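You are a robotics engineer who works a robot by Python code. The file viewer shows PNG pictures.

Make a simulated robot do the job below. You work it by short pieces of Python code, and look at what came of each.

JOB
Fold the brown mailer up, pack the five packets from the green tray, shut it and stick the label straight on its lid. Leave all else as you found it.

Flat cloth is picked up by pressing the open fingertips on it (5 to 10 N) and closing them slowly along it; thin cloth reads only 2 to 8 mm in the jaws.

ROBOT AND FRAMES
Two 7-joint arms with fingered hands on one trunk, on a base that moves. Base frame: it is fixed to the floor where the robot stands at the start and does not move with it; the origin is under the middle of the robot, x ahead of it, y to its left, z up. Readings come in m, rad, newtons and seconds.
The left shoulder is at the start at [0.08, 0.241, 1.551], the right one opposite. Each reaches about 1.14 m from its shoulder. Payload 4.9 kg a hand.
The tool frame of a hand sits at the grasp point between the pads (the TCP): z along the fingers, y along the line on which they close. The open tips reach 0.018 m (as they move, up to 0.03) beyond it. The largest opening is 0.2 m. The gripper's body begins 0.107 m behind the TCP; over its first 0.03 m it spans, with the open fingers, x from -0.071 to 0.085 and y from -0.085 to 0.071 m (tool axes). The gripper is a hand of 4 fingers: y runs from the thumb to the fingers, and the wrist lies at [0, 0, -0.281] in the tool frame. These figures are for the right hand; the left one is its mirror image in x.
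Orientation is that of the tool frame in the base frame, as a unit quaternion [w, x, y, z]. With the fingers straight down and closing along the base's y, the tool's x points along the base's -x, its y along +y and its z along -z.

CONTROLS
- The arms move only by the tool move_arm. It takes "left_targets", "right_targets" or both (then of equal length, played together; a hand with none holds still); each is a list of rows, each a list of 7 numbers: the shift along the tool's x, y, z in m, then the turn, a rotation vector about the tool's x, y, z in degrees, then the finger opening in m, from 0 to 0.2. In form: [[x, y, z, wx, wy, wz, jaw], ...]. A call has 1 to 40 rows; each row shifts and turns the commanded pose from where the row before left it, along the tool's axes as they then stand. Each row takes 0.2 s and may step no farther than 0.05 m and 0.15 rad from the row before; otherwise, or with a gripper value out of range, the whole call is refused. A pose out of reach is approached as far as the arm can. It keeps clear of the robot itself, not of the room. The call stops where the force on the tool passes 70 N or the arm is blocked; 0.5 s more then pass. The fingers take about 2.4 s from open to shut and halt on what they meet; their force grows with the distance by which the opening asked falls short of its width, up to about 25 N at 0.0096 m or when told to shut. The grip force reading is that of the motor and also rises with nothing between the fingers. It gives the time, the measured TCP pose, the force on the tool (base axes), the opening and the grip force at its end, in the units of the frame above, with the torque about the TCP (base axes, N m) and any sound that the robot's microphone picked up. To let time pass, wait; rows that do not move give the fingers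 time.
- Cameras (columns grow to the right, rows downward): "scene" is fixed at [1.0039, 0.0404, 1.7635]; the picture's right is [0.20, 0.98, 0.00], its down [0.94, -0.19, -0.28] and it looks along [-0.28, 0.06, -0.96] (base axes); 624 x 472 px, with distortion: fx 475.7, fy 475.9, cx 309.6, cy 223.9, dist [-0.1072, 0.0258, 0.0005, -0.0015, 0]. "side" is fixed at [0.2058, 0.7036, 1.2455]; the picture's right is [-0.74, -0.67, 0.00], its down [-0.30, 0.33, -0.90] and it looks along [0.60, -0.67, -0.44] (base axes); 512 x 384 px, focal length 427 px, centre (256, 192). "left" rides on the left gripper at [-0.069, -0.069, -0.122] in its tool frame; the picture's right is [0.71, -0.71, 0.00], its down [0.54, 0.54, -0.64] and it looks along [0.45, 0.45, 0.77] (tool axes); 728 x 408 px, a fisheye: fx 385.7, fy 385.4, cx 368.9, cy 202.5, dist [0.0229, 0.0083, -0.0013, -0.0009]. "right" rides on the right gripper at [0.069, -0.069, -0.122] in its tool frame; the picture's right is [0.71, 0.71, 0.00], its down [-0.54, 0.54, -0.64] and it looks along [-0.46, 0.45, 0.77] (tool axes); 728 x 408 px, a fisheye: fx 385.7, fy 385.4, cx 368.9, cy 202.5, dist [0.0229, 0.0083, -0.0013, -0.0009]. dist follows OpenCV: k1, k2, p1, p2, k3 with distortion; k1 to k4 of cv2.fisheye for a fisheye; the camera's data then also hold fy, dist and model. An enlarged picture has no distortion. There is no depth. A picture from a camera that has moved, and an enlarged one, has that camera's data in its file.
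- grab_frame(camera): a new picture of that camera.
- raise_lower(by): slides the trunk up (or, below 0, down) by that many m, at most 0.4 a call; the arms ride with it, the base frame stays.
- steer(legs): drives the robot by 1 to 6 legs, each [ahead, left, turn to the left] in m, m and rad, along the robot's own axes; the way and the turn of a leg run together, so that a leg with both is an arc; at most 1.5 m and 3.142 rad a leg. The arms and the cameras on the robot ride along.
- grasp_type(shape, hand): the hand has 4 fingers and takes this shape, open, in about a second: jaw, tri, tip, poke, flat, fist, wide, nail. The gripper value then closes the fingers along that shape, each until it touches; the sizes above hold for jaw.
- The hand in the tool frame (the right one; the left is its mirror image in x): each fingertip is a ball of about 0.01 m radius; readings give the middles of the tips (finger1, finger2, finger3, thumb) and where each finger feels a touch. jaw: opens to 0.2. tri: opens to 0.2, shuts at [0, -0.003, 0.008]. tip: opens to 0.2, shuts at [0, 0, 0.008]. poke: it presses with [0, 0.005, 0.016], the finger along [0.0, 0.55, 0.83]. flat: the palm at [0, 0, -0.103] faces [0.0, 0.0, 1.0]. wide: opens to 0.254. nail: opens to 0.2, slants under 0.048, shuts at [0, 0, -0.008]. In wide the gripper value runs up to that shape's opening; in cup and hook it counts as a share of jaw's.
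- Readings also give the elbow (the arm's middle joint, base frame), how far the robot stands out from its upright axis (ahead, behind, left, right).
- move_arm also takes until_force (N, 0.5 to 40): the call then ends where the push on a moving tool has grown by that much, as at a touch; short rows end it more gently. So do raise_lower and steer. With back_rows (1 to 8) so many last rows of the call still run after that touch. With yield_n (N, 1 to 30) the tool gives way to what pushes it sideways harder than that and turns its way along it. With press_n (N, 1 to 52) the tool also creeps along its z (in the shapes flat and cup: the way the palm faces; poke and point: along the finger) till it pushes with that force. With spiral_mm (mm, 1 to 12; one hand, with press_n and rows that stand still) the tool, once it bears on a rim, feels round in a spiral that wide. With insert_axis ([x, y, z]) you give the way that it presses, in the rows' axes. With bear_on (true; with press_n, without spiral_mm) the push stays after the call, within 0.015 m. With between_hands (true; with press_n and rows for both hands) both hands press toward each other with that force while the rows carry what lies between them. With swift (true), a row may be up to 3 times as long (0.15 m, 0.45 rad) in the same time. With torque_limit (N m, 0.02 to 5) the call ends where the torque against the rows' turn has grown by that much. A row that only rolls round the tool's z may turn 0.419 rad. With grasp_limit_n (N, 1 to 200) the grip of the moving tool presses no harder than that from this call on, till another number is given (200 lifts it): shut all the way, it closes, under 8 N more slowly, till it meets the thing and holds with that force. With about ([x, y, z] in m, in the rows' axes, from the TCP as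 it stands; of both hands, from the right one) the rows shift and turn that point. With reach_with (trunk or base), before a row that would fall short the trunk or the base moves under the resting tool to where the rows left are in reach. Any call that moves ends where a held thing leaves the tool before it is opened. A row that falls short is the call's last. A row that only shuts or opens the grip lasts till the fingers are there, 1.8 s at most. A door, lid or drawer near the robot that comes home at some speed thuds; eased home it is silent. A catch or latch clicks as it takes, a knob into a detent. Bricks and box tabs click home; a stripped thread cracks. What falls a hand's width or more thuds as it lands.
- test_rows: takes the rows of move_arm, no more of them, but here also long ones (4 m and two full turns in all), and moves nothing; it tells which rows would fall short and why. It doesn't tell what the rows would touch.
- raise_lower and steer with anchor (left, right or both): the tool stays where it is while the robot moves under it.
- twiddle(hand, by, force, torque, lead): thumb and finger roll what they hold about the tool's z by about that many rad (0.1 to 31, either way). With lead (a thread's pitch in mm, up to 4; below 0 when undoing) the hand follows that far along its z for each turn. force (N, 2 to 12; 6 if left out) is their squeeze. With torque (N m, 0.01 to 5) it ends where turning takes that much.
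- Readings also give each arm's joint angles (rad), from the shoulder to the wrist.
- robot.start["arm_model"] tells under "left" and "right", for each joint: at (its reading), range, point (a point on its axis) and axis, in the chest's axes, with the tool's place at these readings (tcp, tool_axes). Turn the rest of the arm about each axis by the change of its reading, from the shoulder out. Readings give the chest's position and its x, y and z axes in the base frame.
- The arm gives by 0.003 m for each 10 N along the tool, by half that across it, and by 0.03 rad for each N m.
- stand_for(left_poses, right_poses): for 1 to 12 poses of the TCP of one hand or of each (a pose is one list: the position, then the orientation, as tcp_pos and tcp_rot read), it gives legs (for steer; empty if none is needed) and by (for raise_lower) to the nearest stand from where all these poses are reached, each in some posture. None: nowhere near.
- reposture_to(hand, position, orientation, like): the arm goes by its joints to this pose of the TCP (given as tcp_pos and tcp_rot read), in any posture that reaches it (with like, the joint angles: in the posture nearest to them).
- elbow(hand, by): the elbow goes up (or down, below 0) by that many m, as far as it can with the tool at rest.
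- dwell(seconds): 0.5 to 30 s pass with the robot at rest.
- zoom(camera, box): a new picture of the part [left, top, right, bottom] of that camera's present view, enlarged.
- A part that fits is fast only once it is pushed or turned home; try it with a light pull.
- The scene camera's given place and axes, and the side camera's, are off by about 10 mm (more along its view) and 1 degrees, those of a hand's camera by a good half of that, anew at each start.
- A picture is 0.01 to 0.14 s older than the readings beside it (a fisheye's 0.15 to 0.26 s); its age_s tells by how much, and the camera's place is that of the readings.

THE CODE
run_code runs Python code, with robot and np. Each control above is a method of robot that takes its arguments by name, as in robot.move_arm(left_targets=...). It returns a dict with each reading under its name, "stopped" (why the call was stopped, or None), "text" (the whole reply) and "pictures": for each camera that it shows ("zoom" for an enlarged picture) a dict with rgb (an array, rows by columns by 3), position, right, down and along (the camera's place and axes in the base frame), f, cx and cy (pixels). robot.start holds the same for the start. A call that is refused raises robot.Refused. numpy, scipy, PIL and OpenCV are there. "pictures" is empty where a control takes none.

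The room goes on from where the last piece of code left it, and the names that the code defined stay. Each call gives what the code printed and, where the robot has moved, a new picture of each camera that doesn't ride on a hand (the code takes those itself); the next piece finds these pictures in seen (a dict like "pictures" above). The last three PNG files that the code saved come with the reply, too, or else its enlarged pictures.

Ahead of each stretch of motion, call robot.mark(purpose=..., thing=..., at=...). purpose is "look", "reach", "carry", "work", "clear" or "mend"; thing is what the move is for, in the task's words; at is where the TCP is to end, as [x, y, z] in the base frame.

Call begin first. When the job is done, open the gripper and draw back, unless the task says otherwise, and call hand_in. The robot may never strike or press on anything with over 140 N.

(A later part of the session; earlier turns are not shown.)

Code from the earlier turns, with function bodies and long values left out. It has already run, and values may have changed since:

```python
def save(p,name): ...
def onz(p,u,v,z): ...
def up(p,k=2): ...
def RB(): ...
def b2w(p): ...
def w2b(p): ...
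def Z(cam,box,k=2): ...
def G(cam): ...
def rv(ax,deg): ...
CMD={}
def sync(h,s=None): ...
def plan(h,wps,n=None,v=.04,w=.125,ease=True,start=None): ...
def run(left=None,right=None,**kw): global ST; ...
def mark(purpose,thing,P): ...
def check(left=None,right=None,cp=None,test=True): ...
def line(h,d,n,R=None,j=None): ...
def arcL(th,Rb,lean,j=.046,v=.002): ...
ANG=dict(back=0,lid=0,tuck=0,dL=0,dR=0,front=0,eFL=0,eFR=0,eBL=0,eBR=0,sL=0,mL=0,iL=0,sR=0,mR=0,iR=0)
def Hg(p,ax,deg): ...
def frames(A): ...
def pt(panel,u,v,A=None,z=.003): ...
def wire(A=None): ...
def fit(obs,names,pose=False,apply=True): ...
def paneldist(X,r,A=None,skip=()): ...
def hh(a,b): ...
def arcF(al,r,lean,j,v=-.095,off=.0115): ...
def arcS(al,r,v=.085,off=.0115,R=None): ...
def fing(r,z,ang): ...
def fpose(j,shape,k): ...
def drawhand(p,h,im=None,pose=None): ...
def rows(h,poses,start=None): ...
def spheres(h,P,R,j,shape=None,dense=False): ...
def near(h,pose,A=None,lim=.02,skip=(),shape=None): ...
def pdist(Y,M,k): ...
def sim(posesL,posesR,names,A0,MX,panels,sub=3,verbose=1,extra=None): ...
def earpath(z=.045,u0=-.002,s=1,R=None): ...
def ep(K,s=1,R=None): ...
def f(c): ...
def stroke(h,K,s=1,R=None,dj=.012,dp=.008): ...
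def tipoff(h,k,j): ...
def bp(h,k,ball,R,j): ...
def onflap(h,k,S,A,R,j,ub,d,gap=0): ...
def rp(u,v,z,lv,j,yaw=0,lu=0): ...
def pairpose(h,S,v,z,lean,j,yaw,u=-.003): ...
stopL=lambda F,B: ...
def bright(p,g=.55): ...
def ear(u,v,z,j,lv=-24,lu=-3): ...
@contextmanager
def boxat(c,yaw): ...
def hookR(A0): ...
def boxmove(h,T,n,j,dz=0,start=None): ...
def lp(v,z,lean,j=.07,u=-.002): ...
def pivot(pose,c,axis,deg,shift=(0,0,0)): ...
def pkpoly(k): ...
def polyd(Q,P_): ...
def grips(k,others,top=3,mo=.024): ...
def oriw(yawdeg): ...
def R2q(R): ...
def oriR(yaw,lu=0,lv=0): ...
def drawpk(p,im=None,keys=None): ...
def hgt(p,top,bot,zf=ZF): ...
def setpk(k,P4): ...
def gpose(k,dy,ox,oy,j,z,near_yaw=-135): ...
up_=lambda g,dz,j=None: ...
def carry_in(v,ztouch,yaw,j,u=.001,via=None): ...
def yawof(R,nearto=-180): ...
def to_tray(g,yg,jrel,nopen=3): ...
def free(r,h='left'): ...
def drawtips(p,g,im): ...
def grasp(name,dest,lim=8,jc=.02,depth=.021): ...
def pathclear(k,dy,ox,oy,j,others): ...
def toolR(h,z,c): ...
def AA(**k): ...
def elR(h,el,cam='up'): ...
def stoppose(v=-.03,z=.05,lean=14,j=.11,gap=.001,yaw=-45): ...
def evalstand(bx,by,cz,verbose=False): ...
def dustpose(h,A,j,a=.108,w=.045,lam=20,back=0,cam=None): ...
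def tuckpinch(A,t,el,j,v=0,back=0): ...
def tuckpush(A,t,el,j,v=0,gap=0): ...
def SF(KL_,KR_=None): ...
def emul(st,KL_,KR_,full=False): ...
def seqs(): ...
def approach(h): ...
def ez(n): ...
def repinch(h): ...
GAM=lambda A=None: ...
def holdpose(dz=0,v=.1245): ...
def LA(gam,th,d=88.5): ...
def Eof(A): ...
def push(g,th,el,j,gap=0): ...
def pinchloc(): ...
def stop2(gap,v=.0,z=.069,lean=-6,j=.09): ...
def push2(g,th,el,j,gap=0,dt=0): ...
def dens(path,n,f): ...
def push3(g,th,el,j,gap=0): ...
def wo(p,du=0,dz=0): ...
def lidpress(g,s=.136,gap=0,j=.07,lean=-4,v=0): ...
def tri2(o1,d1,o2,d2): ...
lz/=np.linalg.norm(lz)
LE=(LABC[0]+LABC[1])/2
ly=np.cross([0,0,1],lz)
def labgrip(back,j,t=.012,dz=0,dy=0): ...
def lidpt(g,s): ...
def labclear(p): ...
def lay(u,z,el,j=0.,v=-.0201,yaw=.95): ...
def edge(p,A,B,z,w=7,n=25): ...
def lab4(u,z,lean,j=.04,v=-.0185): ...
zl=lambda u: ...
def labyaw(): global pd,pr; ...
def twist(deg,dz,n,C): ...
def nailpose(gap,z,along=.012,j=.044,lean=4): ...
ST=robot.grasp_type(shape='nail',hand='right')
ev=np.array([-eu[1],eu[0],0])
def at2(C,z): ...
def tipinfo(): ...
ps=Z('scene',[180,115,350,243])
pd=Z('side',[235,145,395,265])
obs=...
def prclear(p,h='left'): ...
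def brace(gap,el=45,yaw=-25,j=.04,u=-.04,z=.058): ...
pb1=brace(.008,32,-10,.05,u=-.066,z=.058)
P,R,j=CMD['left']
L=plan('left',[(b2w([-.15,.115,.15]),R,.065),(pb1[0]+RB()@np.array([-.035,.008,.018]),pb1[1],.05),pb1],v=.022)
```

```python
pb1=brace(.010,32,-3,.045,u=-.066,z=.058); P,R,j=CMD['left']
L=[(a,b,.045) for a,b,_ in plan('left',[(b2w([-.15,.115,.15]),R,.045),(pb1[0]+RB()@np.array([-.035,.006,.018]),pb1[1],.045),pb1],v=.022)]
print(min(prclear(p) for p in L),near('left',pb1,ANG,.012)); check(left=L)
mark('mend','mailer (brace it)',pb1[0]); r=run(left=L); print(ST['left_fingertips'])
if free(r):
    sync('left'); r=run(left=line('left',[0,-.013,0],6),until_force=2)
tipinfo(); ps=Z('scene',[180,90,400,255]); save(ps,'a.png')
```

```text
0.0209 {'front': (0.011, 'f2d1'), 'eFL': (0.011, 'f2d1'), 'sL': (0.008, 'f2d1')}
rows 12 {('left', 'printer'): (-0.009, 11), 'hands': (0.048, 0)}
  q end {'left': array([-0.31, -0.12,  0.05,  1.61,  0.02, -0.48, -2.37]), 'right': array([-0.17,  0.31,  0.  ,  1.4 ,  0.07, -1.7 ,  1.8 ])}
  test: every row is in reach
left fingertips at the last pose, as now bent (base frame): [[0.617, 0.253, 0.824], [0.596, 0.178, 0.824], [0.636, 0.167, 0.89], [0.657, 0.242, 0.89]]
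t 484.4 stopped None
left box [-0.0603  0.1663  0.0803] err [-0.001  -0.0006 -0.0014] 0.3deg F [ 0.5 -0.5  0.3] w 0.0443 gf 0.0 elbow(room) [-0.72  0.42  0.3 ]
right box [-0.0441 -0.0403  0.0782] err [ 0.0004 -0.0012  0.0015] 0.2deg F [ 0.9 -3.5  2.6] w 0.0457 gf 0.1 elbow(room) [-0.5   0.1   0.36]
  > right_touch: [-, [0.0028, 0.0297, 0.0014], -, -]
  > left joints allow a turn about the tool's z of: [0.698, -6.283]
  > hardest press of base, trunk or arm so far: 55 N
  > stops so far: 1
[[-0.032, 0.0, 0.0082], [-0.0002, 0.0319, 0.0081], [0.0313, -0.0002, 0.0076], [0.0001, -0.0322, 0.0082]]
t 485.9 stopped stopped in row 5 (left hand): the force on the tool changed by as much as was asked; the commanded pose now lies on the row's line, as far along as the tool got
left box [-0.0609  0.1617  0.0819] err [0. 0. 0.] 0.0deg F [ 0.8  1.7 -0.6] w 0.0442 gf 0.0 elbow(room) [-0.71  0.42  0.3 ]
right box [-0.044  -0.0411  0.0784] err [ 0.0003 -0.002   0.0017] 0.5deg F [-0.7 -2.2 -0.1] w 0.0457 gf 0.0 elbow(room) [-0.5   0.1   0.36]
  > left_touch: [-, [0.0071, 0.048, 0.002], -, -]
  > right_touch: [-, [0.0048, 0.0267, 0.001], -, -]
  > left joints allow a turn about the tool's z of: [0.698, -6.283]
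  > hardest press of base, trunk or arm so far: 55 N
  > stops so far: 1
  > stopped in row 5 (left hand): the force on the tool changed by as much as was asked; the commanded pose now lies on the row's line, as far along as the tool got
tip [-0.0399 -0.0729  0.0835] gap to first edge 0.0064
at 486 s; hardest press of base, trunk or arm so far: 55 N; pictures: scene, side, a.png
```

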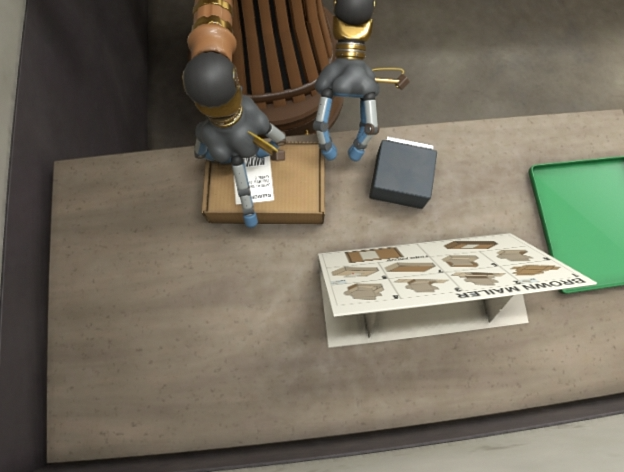

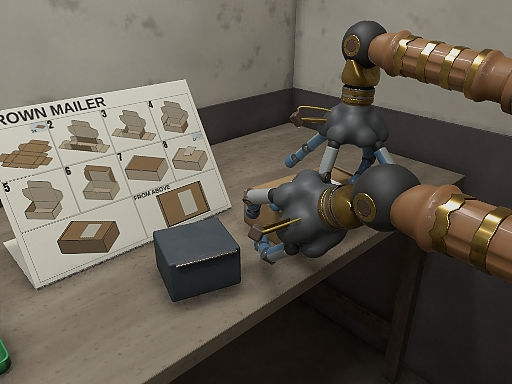

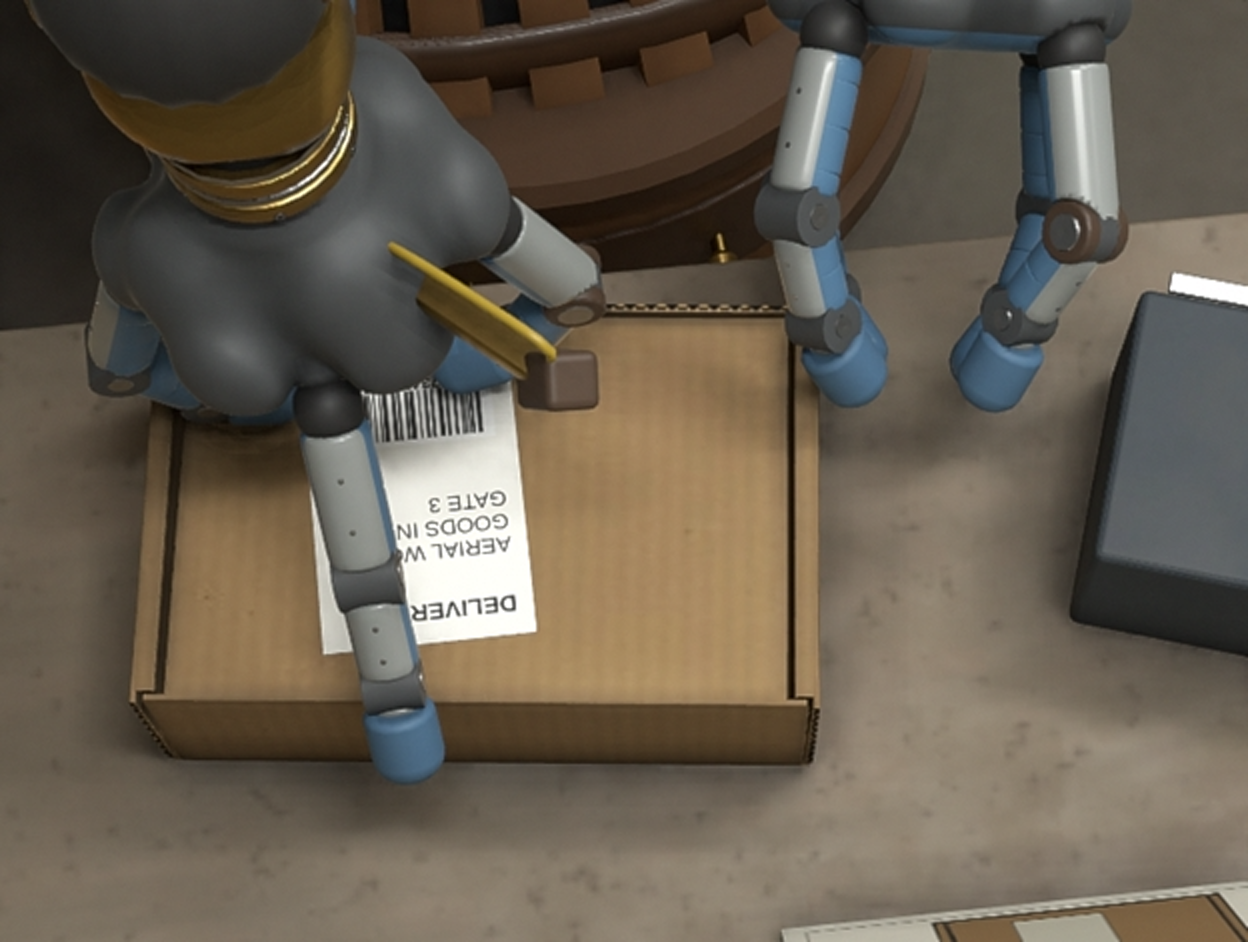

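```python
Rr=line('right',ev*.009+[0,0,-.0005],9)
mark('mend','label',Rr[-1][0]); r=run(right=Rr,until_force=8); tipinfo(); print(ST['right_fingertips'])
ps=Z('scene',[180,115,350,243]); pr=up(G('right')); save(ps,'a.png'); save(pr,'b.png')
```

```text
t 488.3 stopped stopped in row 9 (right hand): the force on the tool changed by as much as was asked; the commanded pose now lies on the row's line, as far along as the tool got
left box [-0.0613  0.164   0.0801] err [ 0.0001  0.0023 -0.0018] 0.5deg F [-1.3  3.2 -0.4] w 0.0439 gf 0.0 elbow(room) [-0.71  0.42  0.3 ]
right box [-0.0445 -0.0382  0.0787] err [0. 0. 0.] 0.0deg F [ 1.3 -6.7  1.1] w 0.0457 gf 0.1 elbow(room) [-0.5   0.1   0.36]
  > left_touch: [-, [0.0085, 0.0483, 0.0016], -, -]
  > right_touch: [-, [0.0052, 0.027, 0.0022], -, -]
  > right joints allow a turn about the tool's z of: [2.094, -4.712]
  > hardest press of base, trunk or arm so far: 55 N
  > stops so far: 1
  > stopped in row 9 (right hand): the force on the tool changed by as much as was asked; the commanded pose now lies on the row's line, as far along as the tool got
tip [-0.0406 -0.0699  0.084 ] gap to first edge 0.0033
[[0.1461, -0.0002, -0.0132], [-0.0006, 0.0317, -0.007], [-0.1464, 0.0004, -0.0133], [-0.0004, -0.032, -0.0084]]
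at 488 s; hardest press of base, trunk or arm so far: 55 N; pictures: scene, side, a.png, b.png
```

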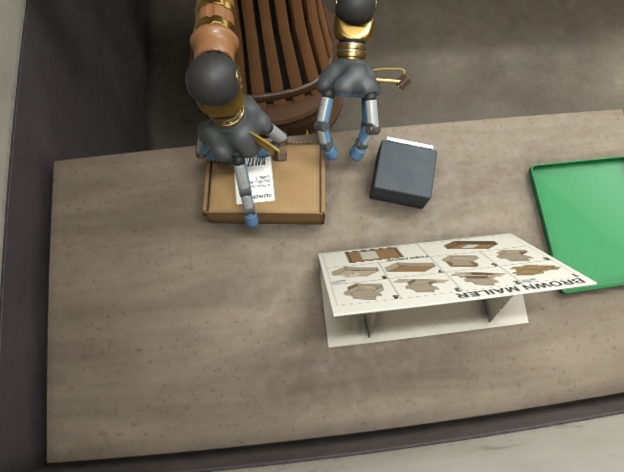

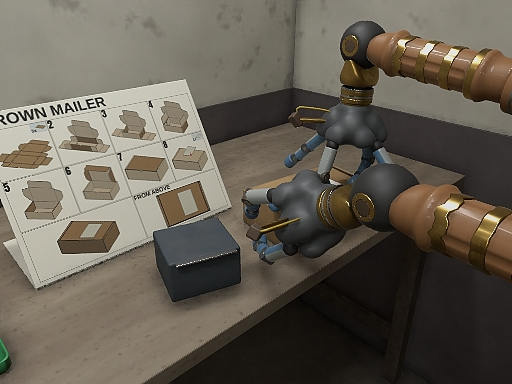

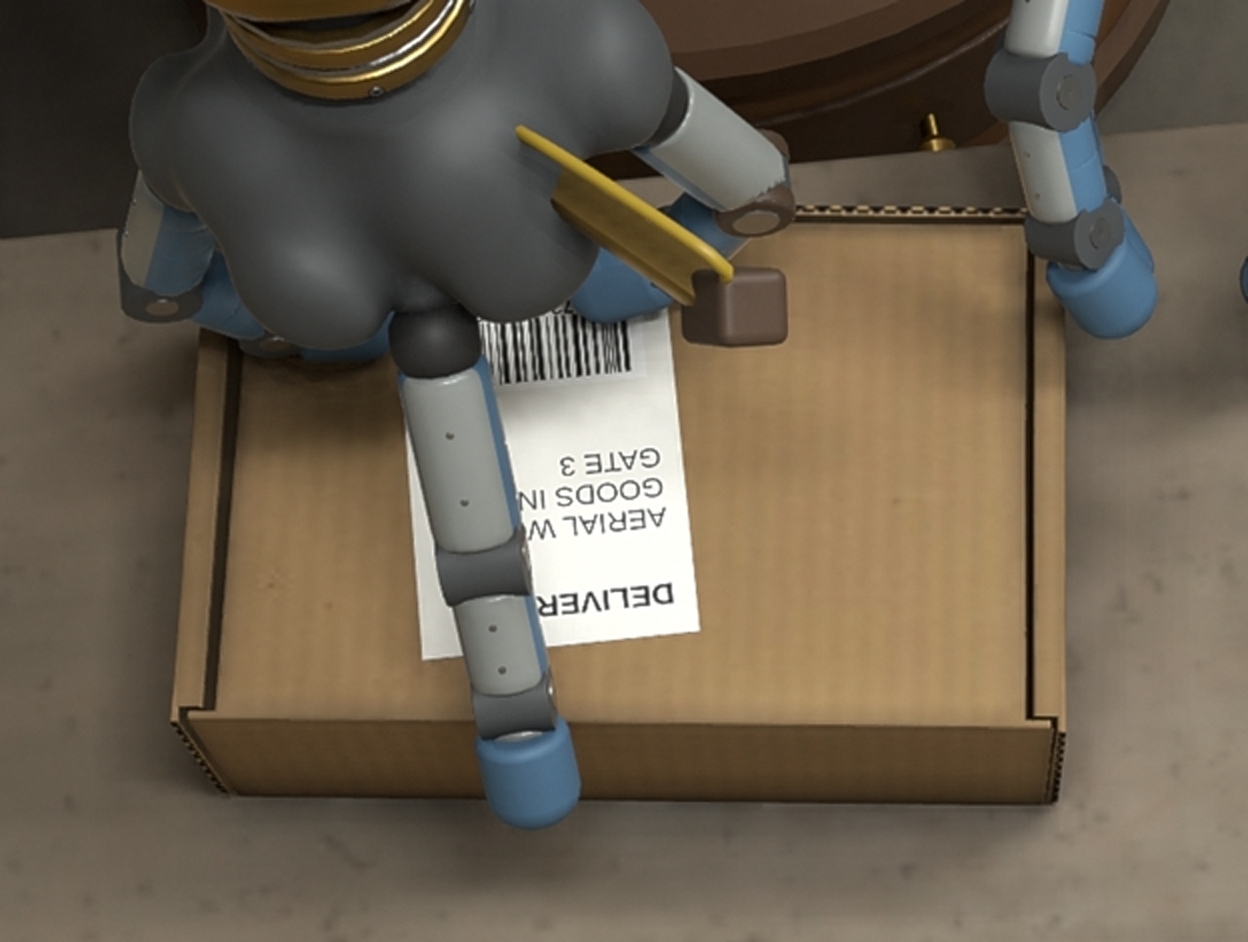

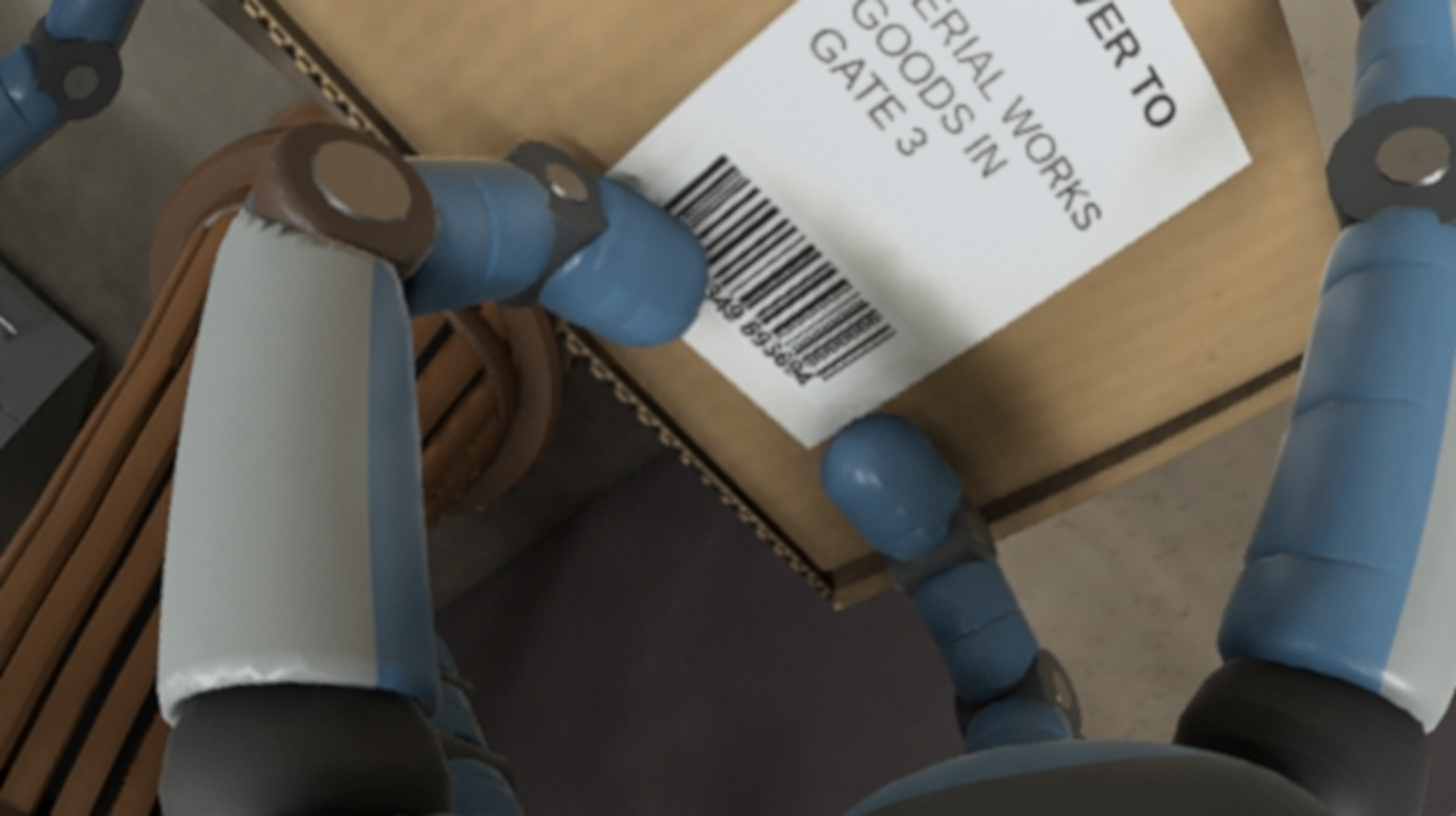

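```python
Rr=line('right',ev*.002+[0,0,.0045],5); Rr+=[Rr[-1]]*2
mark('mend','label',Rr[-1][0]); r=run(right=Rr); tipinfo(); print(ST['right_fingertips'])
ps=Z('scene',[180,115,350,243]); pr=up(G('right')); pl=up(G('left')); save(ps,'a.png'); save(pr,'b.png'); save(pl,'c.png')
```

```text
t 490.0 stopped None
left box [-0.0601  0.1628  0.0812] err [ 0.001   0.0009 -0.0007] 0.2deg F [0.6 0.2 0.2] w 0.0443 gf 0.0 elbow(room) [-0.72  0.42  0.3 ]
right box [-0.0457 -0.0328  0.0826] err [-0.0002  0.0035 -0.0006] 0.7deg F [-0.4  0.3 -0.2] w 0.0461 gf 0.1 elbow(room) [-0.5   0.1   0.36]
  > left_mean force: [0.16, 0.16, 0.35]
  > right_mean force: [0.1, -0.17, -0.43]
  > right joints allow a turn about the tool's z of: [2.094, -4.712]
  > hardest press of base, trunk or arm so far: 55 N
  > stops so far: 1
tip [-0.0412 -0.0638  0.0892] gap to first edge -0.0028
[[0.1461, -0.0002, -0.0132], [-0.0002, 0.0309, -0.0085], [-0.1464, 0.0004, -0.0133], [-0.0004, -0.032, -0.0084]]
at 490 s; hardest press of base, trunk or arm so far: 55 N; pictures: scene, side, a.png, b.png, c.png
```

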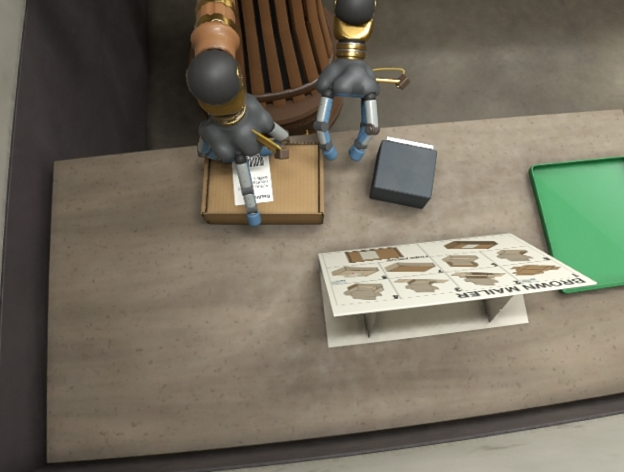

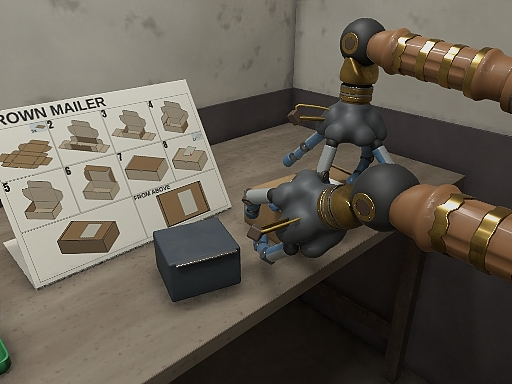

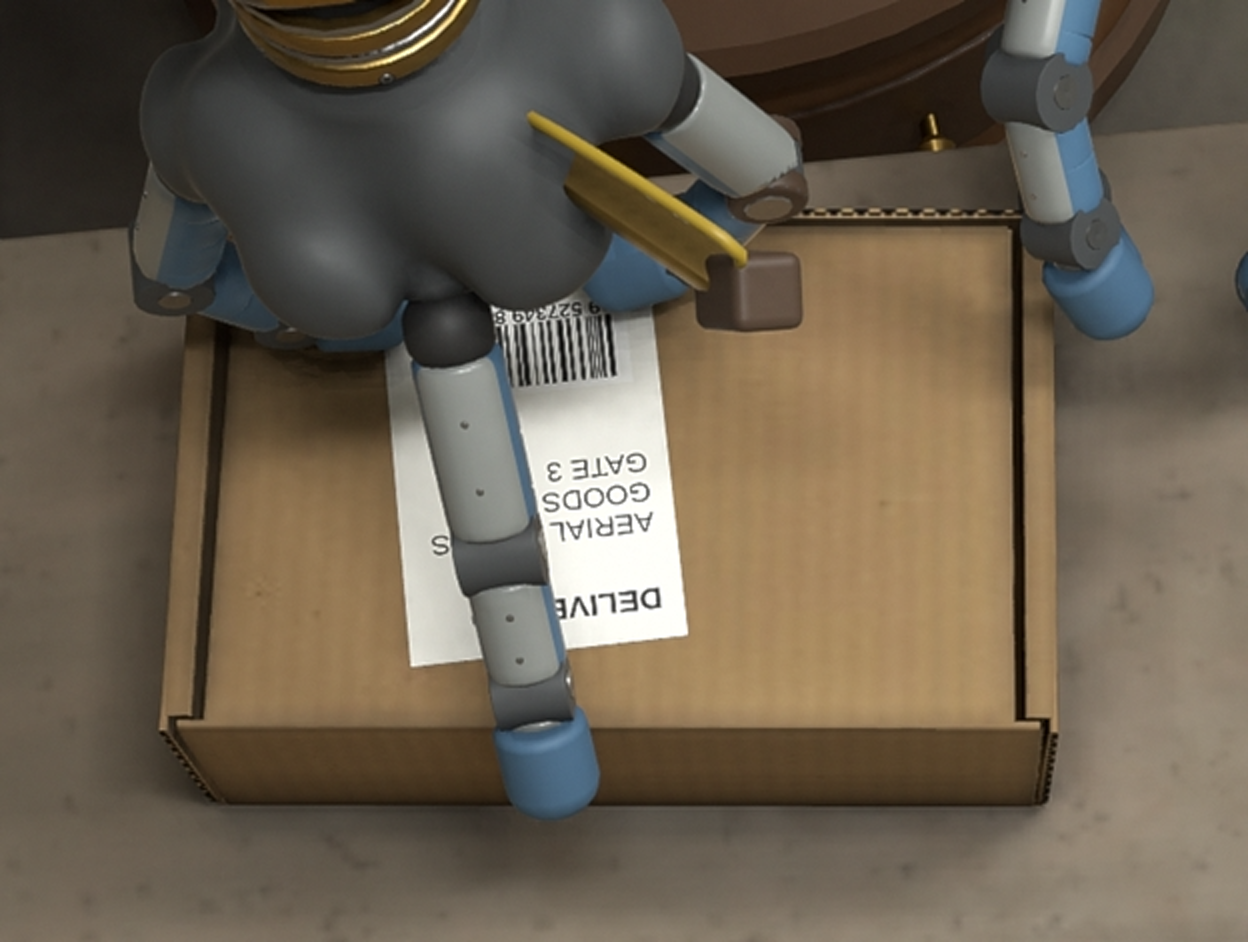

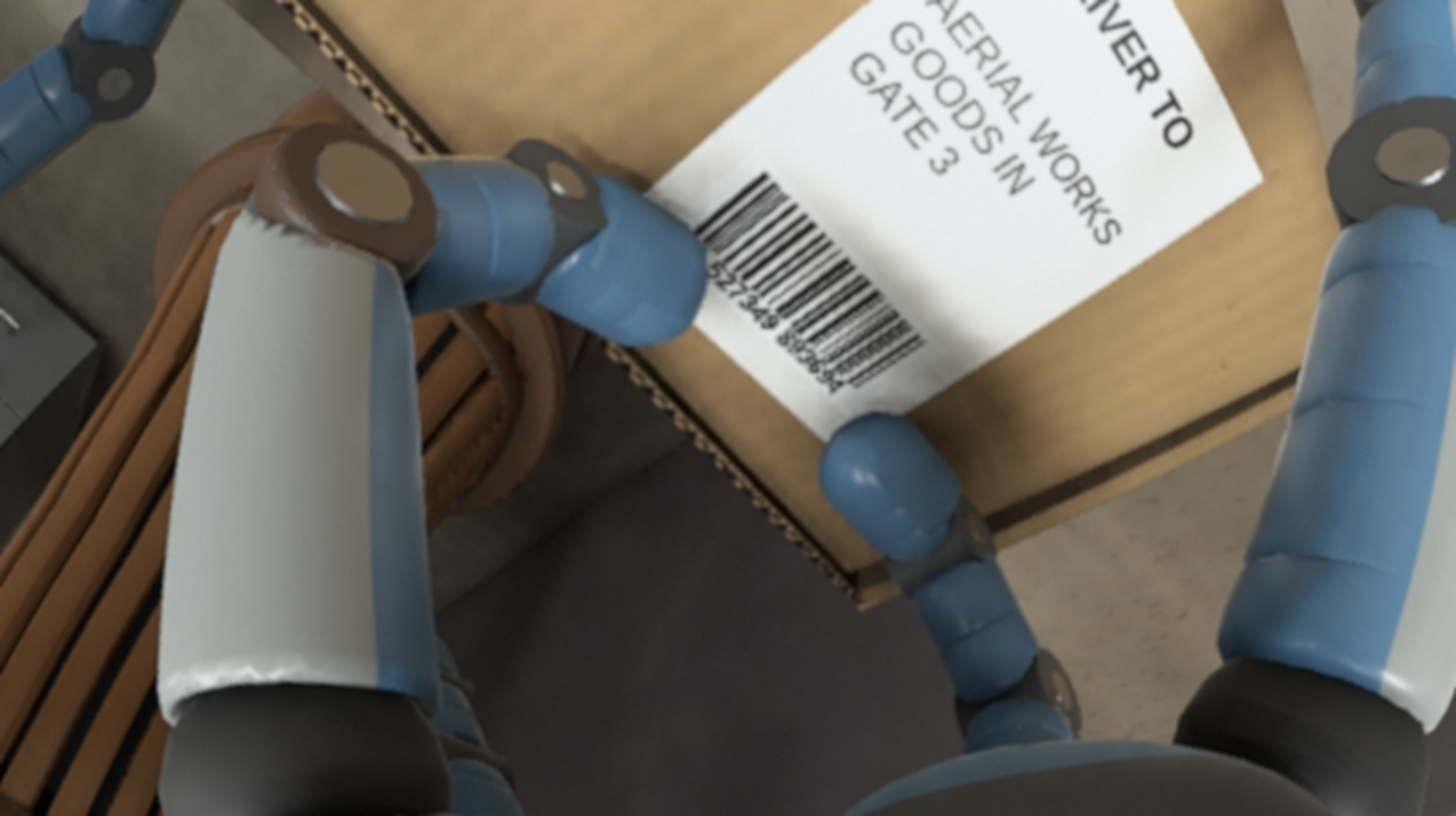

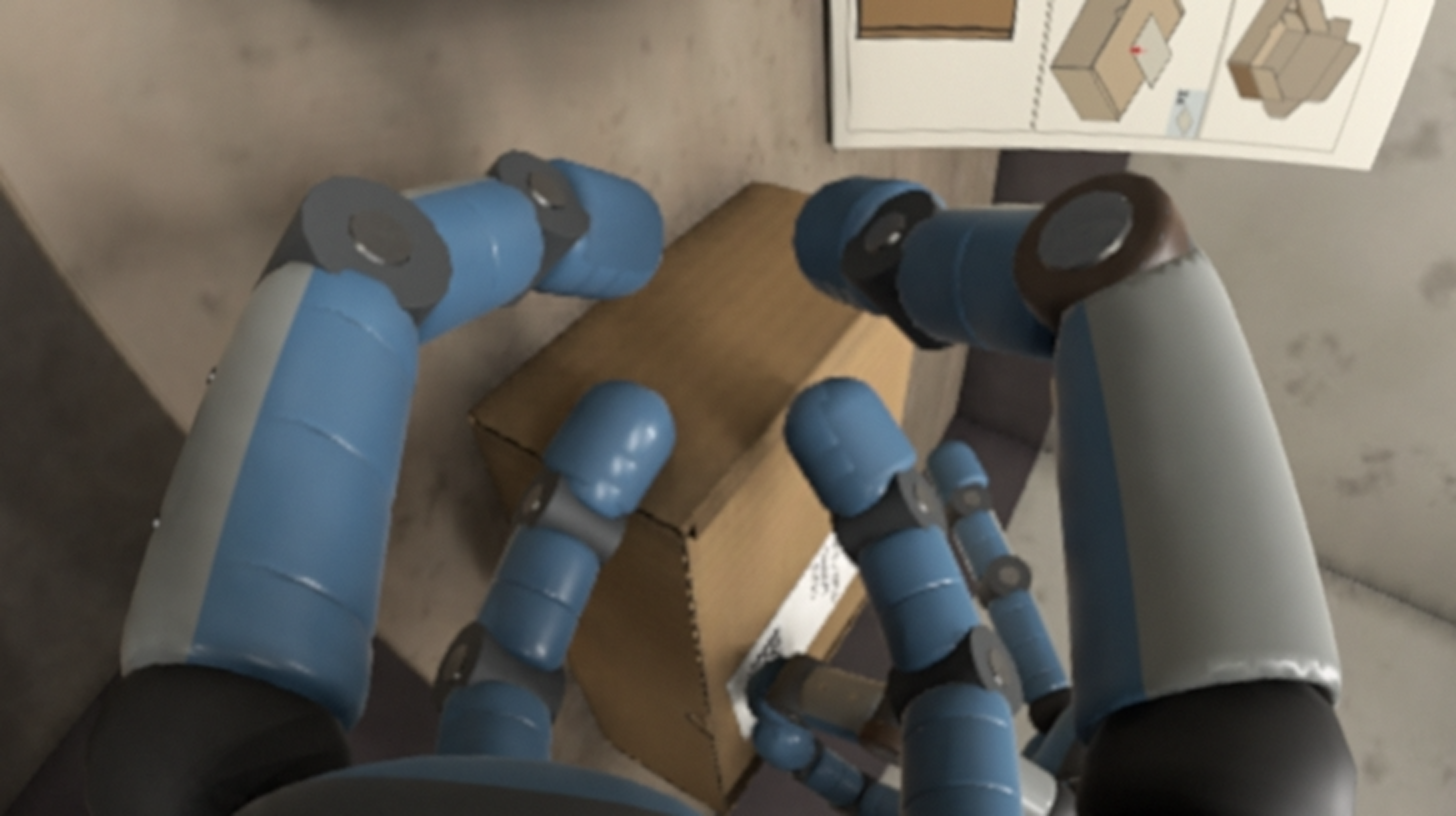

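```python
pS=Z('scene',[215,140,335,230],2); save(pS,'a.png')
print('lid back',edge(ps,(610,727),(1005,727),.078,w=5),edge(ps,(215,727),(480,727),.078,w=5),'lid left',edge(ps,(1011,240),(1015,705),lambda s:.074+.004*s,w=4))
print('label left',edge(ps,(654,320),(687,625),lambda s:.0748+.0026*s),'right',edge(ps,(387,370),(410,655),lambda s:.075+.0025*s,w=5))
print(ST['text'])
```

```text
lid back (array([0.0782, 0.0532, 0.078 ]), 0.37) (array([ 0.079 , -0.0719,  0.078 ]), 0.41) lid left (array([0.0025, 0.1088, 0.076 ]), 0.49)
label left (array([0.0037, 0.0134, 0.0761]), 7.66) right (array([ 0.0162, -0.0617,  0.0762]), 7.58)
t: 490.0
left_tcp_pos: [0.6181, 0.2082, 0.8612]
left_tcp_rot: [-0.122, 0.756, -0.442, 0.468]
left_contact_force: [0.6, 0.1, 0.2]
left_mean force: [0.16, 0.16, 0.35]
left_torque: [0.01, 0.0, -0.03]
left_grip_width: 0.0443
left_gripper_force: 0.0
left_shape: wide
left_fingertips: [[-0.032, 0.0, 0.0082], [0.0008, 0.0329, 0.0094], [0.0313, -0.0002, 0.0076], [0.0001, -0.0322, 0.0082]]
left_joint angles: [-0.155, -0.127, -0.094, 1.63, 0.033, -0.492, -2.41]
left_elbow: [-0.0098, 0.373, 1.0841]
right_tcp_pos: [0.5908, 0.014, 0.8626]
right_tcp_rot: [-0.031, 0.999, -0.031, 0.003]
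right_contact_force: [-0.3, 0.4, -0.2]
right_mean force: [0.1, -0.17, -0.43]
right_torque: [0.02, 0.02, 0.0]
right_grip_width: 0.0461
right_gripper_force: 0.1
right_shape: nail
right_fingertips: [[0.1461, -0.0002, -0.0132], [-0.0002, 0.0309, -0.0085], [-0.1464, 0.0004, -0.0133], [-0.0004, -0.032, -0.0084]]
right_joint angles: [-0.878, 0.456, 1.021, 1.436, -0.323, -1.676, 1.501]
right_elbow: [0.1718, 0.0363, 1.1376]
right joints allow a turn about the tool's z of: [2.094, -4.712]
trunk travel left (down, up): [-0.549, 0.291]
robot x, y, heading: [-0.0719, 0.1316, 0.002]
stands out: [0.824, 0.3, 0.331, 0.35]
chest position: [-0.0684, 0.1331, 1.5291]
chest axes: [[1.0, 0.0017, -0.0032], [-0.0017, 1.0, -0.0004], [0.0032, 0.0004, 1.0]]
hardest press of base, trunk or arm so far: 55 N
stops so far: 1
at 490 s; hardest press of base, trunk or arm so far: 55 N; pictures: a.png
```

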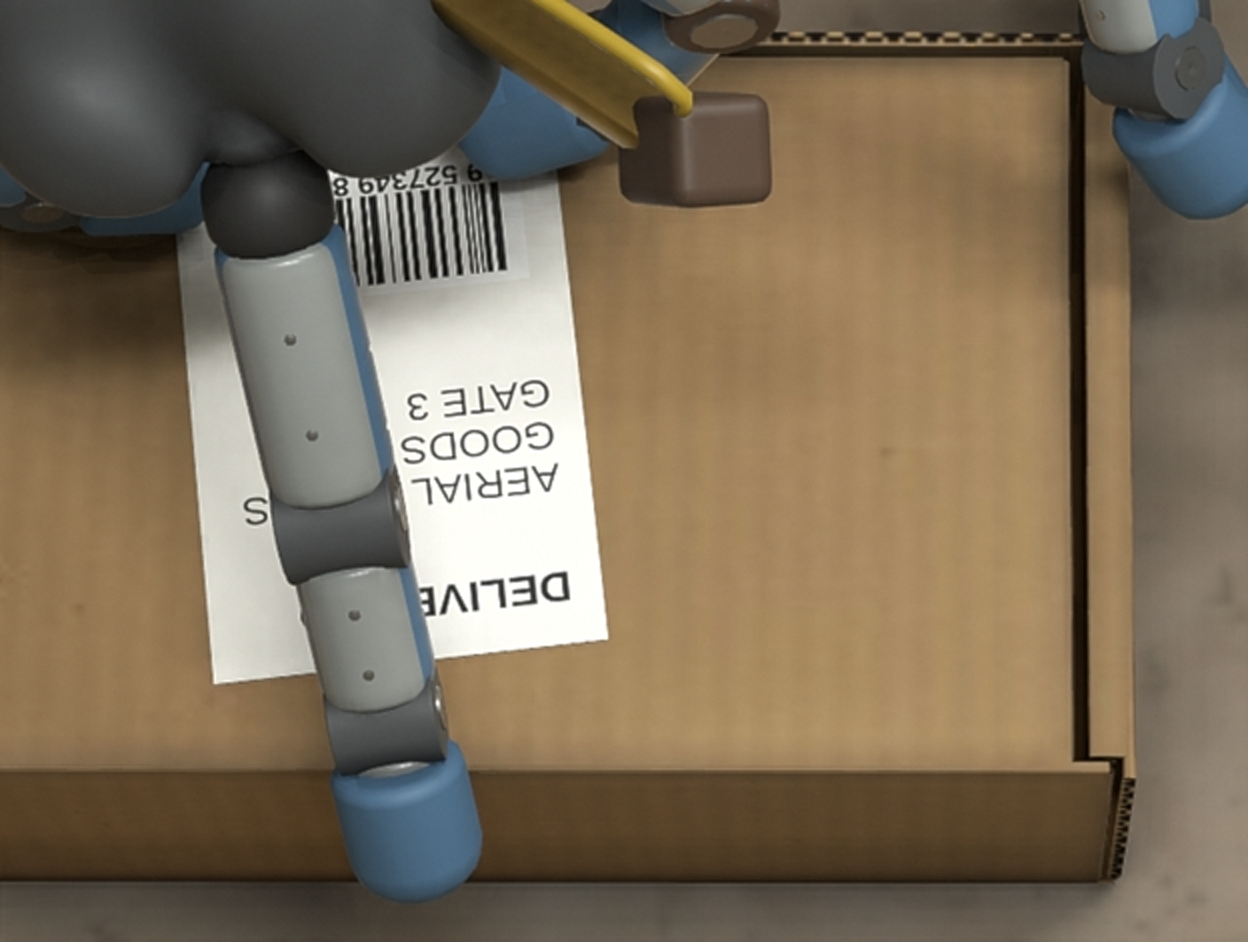

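```python
sync('right'); P,R,j=CMD['right']
W=[(P+RB()@(-ev*.009+[0,0,.001]),R,j),(P+RB()@(-ev*.0155+[0,0,-.002]),R,j)]
Rr=plan('right',W,n=4); Rr+=[(W[1][0]-[0,0,.0012*i],R,j) for i in range(1,7)]
mark('mend','label',Rr[-1][0]+RB()@(ev*.015)); r=run(right=Rr,until_force=2); tipinfo()
Fv=lambda: -float((np.array(ST['right_contact_force'])@RB())@ev)
Fz=lambda: ST['right_contact_force'][2]
r=run(right=line('right',ev*.014+[0,0,-.0006],6)); tipinfo(); last=Fv()
for k in range(6):
    if last>=18.5 or r['stopped']: break
    r=run(right=line('right',ev*.003+[0,0,-.0004 if Fz()<4 else 0],3)); tipinfo()
    f=Fv(); print('== push',round(f,1),'down',Fz())
    if f<last-2: break
    last=f
ps=Z('scene',[180,115,350,243]); pr=up(G('right')); save(ps,'a.png'); save(pr,'b.png')
```

```text
t 492.3 stopped stopped in row 9 (right hand): the force on the tool changed by as much as was asked; the commanded pose now lies on the row's line, as far along as the tool got
left box [-0.0601  0.163   0.0813] err [ 0.0011  0.0011 -0.0006] 0.2deg F [-0.3 -0.4 -0.5] w 0.044 gf 0.1 elbow(room) [-0.72  0.42  0.3 ]
right box [-0.0437 -0.0502  0.0775] err [0. 0. 0.] 0.0deg F [0.6 0.  1.2] w 0.046 gf 0.1 elbow(room) [-0.5   0.1   0.36]
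  > right_touch: [-, [-0.0002, 0.0318, 0.0008], -, -]
  > right joints allow a turn about the tool's z of: [2.094, -4.712]
  > hardest press of base, trunk or arm so far: 55 N
  > stops so far: 1
  > stopped in row 9 (right hand): the force on the tool changed by as much as was asked; the commanded pose now lies on the row's line, as far along as the tool got
tip [-0.0384 -0.0831  0.0838] gap to first edge 0.0166
t 494.0 stopped None
left box [-0.0602  0.1628  0.0814] err [ 0.0009  0.0009 -0.0005] 0.2deg F [ 0.1  0.5 -0.8] w 0.0441 gf 0.0 elbow(room) [-0.72  0.42  0.3 ]
right box [-0.0452 -0.0381  0.0787] err [-0.0001 -0.0017  0.0018] 0.3deg F [-1.5 -5.7  5.4] w 0.049 gf 0.0 elbow(room) [-0.5   0.1   0.36]
  > right_touch: [-, [0.0045, 0.0298, 0.0023], -, -]
  > right joints allow a turn about the tool's z of: [2.094, -4.712]
  > hardest press of base, trunk or arm so far: 55 N
  > stops so far: 1
tip [-0.0397 -0.0721  0.0838] gap to first edge 0.0056
t 495.1 stopped None
left box [-0.0603  0.1633  0.0814] err [ 0.0009  0.0014 -0.0005] 0.4deg F [-0.3  2.   0.1] w 0.0447 gf 0.0 elbow(room) [-0.72  0.42  0.3 ]
right box [-0.0445 -0.0361  0.0776] err [ 0.0007 -0.0029  0.0007] 0.4deg F [ 1.  -6.6  4.7] w 0.0464 gf 0.0 elbow(room) [-0.5   0.1   0.36]
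  > left_touch: [-, [0.0065, 0.0439, 0.003], -, -]
  > right_touch: [-, [0.0055, 0.029, 0.0022], -, -]
  > right joints allow a turn about the tool's z of: [2.094, -4.712]
  > hardest press of base, trunk or arm so far: 55 N
  > stops so far: 1
tip [-0.0382 -0.0675  0.0835] gap to first edge 0.0012
== push 6.7 down 4.7
t 496.2 stopped None
left box [-0.0601  0.1639  0.0821] err [0.0013 0.002  0.0002] 0.6deg F [-2.5  5.2  1.8] w 0.044 gf 0.1 elbow(room) [-0.72  0.42  0.3 ]
right box [-0.0455 -0.0343  0.0783] err [-0.0001 -0.0039  0.0014] 0.5deg F [ 2.2 -9.1  5.9] w 0.047 gf 0.0 elbow(room) [-0.5   0.1   0.36]
  > left_touch: [-, [0.0068, 0.0436, 0.0041], -, -]
  > right_touch: [-, [0.0033, 0.0303, 0.0025], -, -]
  > right joints allow a turn about the tool's z of: [2.094, -4.887]
  > hardest press of base, trunk or arm so far: 55 N
  > stops so far: 1
tip [-0.0412 -0.068   0.0825] gap to first edge 0.0013
== push 9.3 down 5.9
t 497.3 stopped None
left box [-0.0611  0.1644  0.0819] err [0.0004 0.0027 0.    ] 0.6deg F [-1.8  7.8  1.4] w 0.0441 gf 0.1 elbow(room) [-0.72  0.42  0.3 ]
right box [-0.0453 -0.0332  0.0779] err [ 0.     -0.0059  0.001 ] 0.5deg F [  3.  -12.    6.5] w 0.0477 gf 0.0 elbow(room) [-0.5   0.1   0.36]
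  > left_touch: [-, [0.007, 0.0433, 0.004], -, -]
  > right_touch: [-, [0.0041, 0.0289, 0.0022], -, -]
  > right joints allow a turn about the tool's z of: [2.094, -4.887]
  > hardest press of base, trunk or arm so far: 55 N
  > stops so far: 1
tip [-0.04   -0.0673  0.0837] gap to first edge 0.0007
== push 12.3 down 6.5
t 498.4 stopped None
left box [-0.0605  0.1655  0.0824] err [0.0012 0.0036 0.0005] 0.8deg F [-1.2  9.4  1. ] w 0.0442 gf 0.1 elbow(room) [-0.72  0.42  0.3 ]
right box [-0.0443 -0.031   0.0786] err [ 0.0011 -0.007   0.0017] 0.7deg F [  2.8 -14.8   6.5] w 0.0491 gf 0.1 elbow(room) [-0.5   0.1   0.36]
  > left_touch: [-, [0.0058, 0.043, 0.0046], -, -]
  > right_touch: [-, [0.0033, 0.029, 0.0021], -, -]
  > right joints allow a turn about the tool's z of: [2.094, -4.887]
  > hardest press of base, trunk or arm so far: 55 N
  > stops so far: 1
tip [-0.0391 -0.0647  0.0838] gap to first edge -0.0016
== push 15.1 down 6.5
t 499.5 stopped None
left box [-0.0612  0.1659  0.0821] err [0.0006 0.0042 0.0002] 0.8deg F [-3.7 12.8  1.7] w 0.044 gf 0.1 elbow(room) [-0.72  0.42  0.3 ]
right box [-0.047  -0.0283  0.0784] err [-0.0011 -0.0068  0.0015] 0.9deg F [  3.4 -17.2   7.2] w 0.0497 gf 0.0 elbow(room) [-0.5   0.1   0.36]
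  > left_touch: [-, [0.0056, 0.042, 0.0051], -, -]
  > right_touch: [-, [0.0052, 0.0286, 0.002], -, -]
  > right joints allow a turn about the tool's z of: [2.094, -4.887]
  > hardest press of base, trunk or arm so far: 55 N
  > stops so far: 1
tip [-0.0418 -0.062   0.0837] gap to first edge -0.0047
== push 17.5 down 7.2
t 500.6 stopped None
left box [-0.0604  0.1678  0.0809] err [ 0.0018  0.0058 -0.001 ] 1.1deg F [-3.  16.5  1.7] w 0.0447 gf 0.0 elbow(room) [-0.72  0.42  0.3 ]
right box [-0.0459 -0.0283  0.0781] err [-0.0004 -0.01    0.0012] 1.0deg F [  3.  -20.9   7.9] w 0.0471 gf 0.1 elbow(room) [-0.5   0.1   0.36]
  > left_touch: [-, [0.006, 0.0415, 0.0044], -, -]
  > right_touch: [-, [0.0046, 0.0289, 0.0029], -, -]
  > right joints allow a turn about the tool's z of: [2.094, -4.887]
  > hardest press of base, trunk or arm so far: 55 N
  > stops so far: 1
tip [-0.0419 -0.0617  0.0838] gap to first edge -0.005
== push 21.2 down 7.9
at 501 s; hardest press of base, trunk or arm so far: 55 N; pictures: scene, side, a.png, b.png
```

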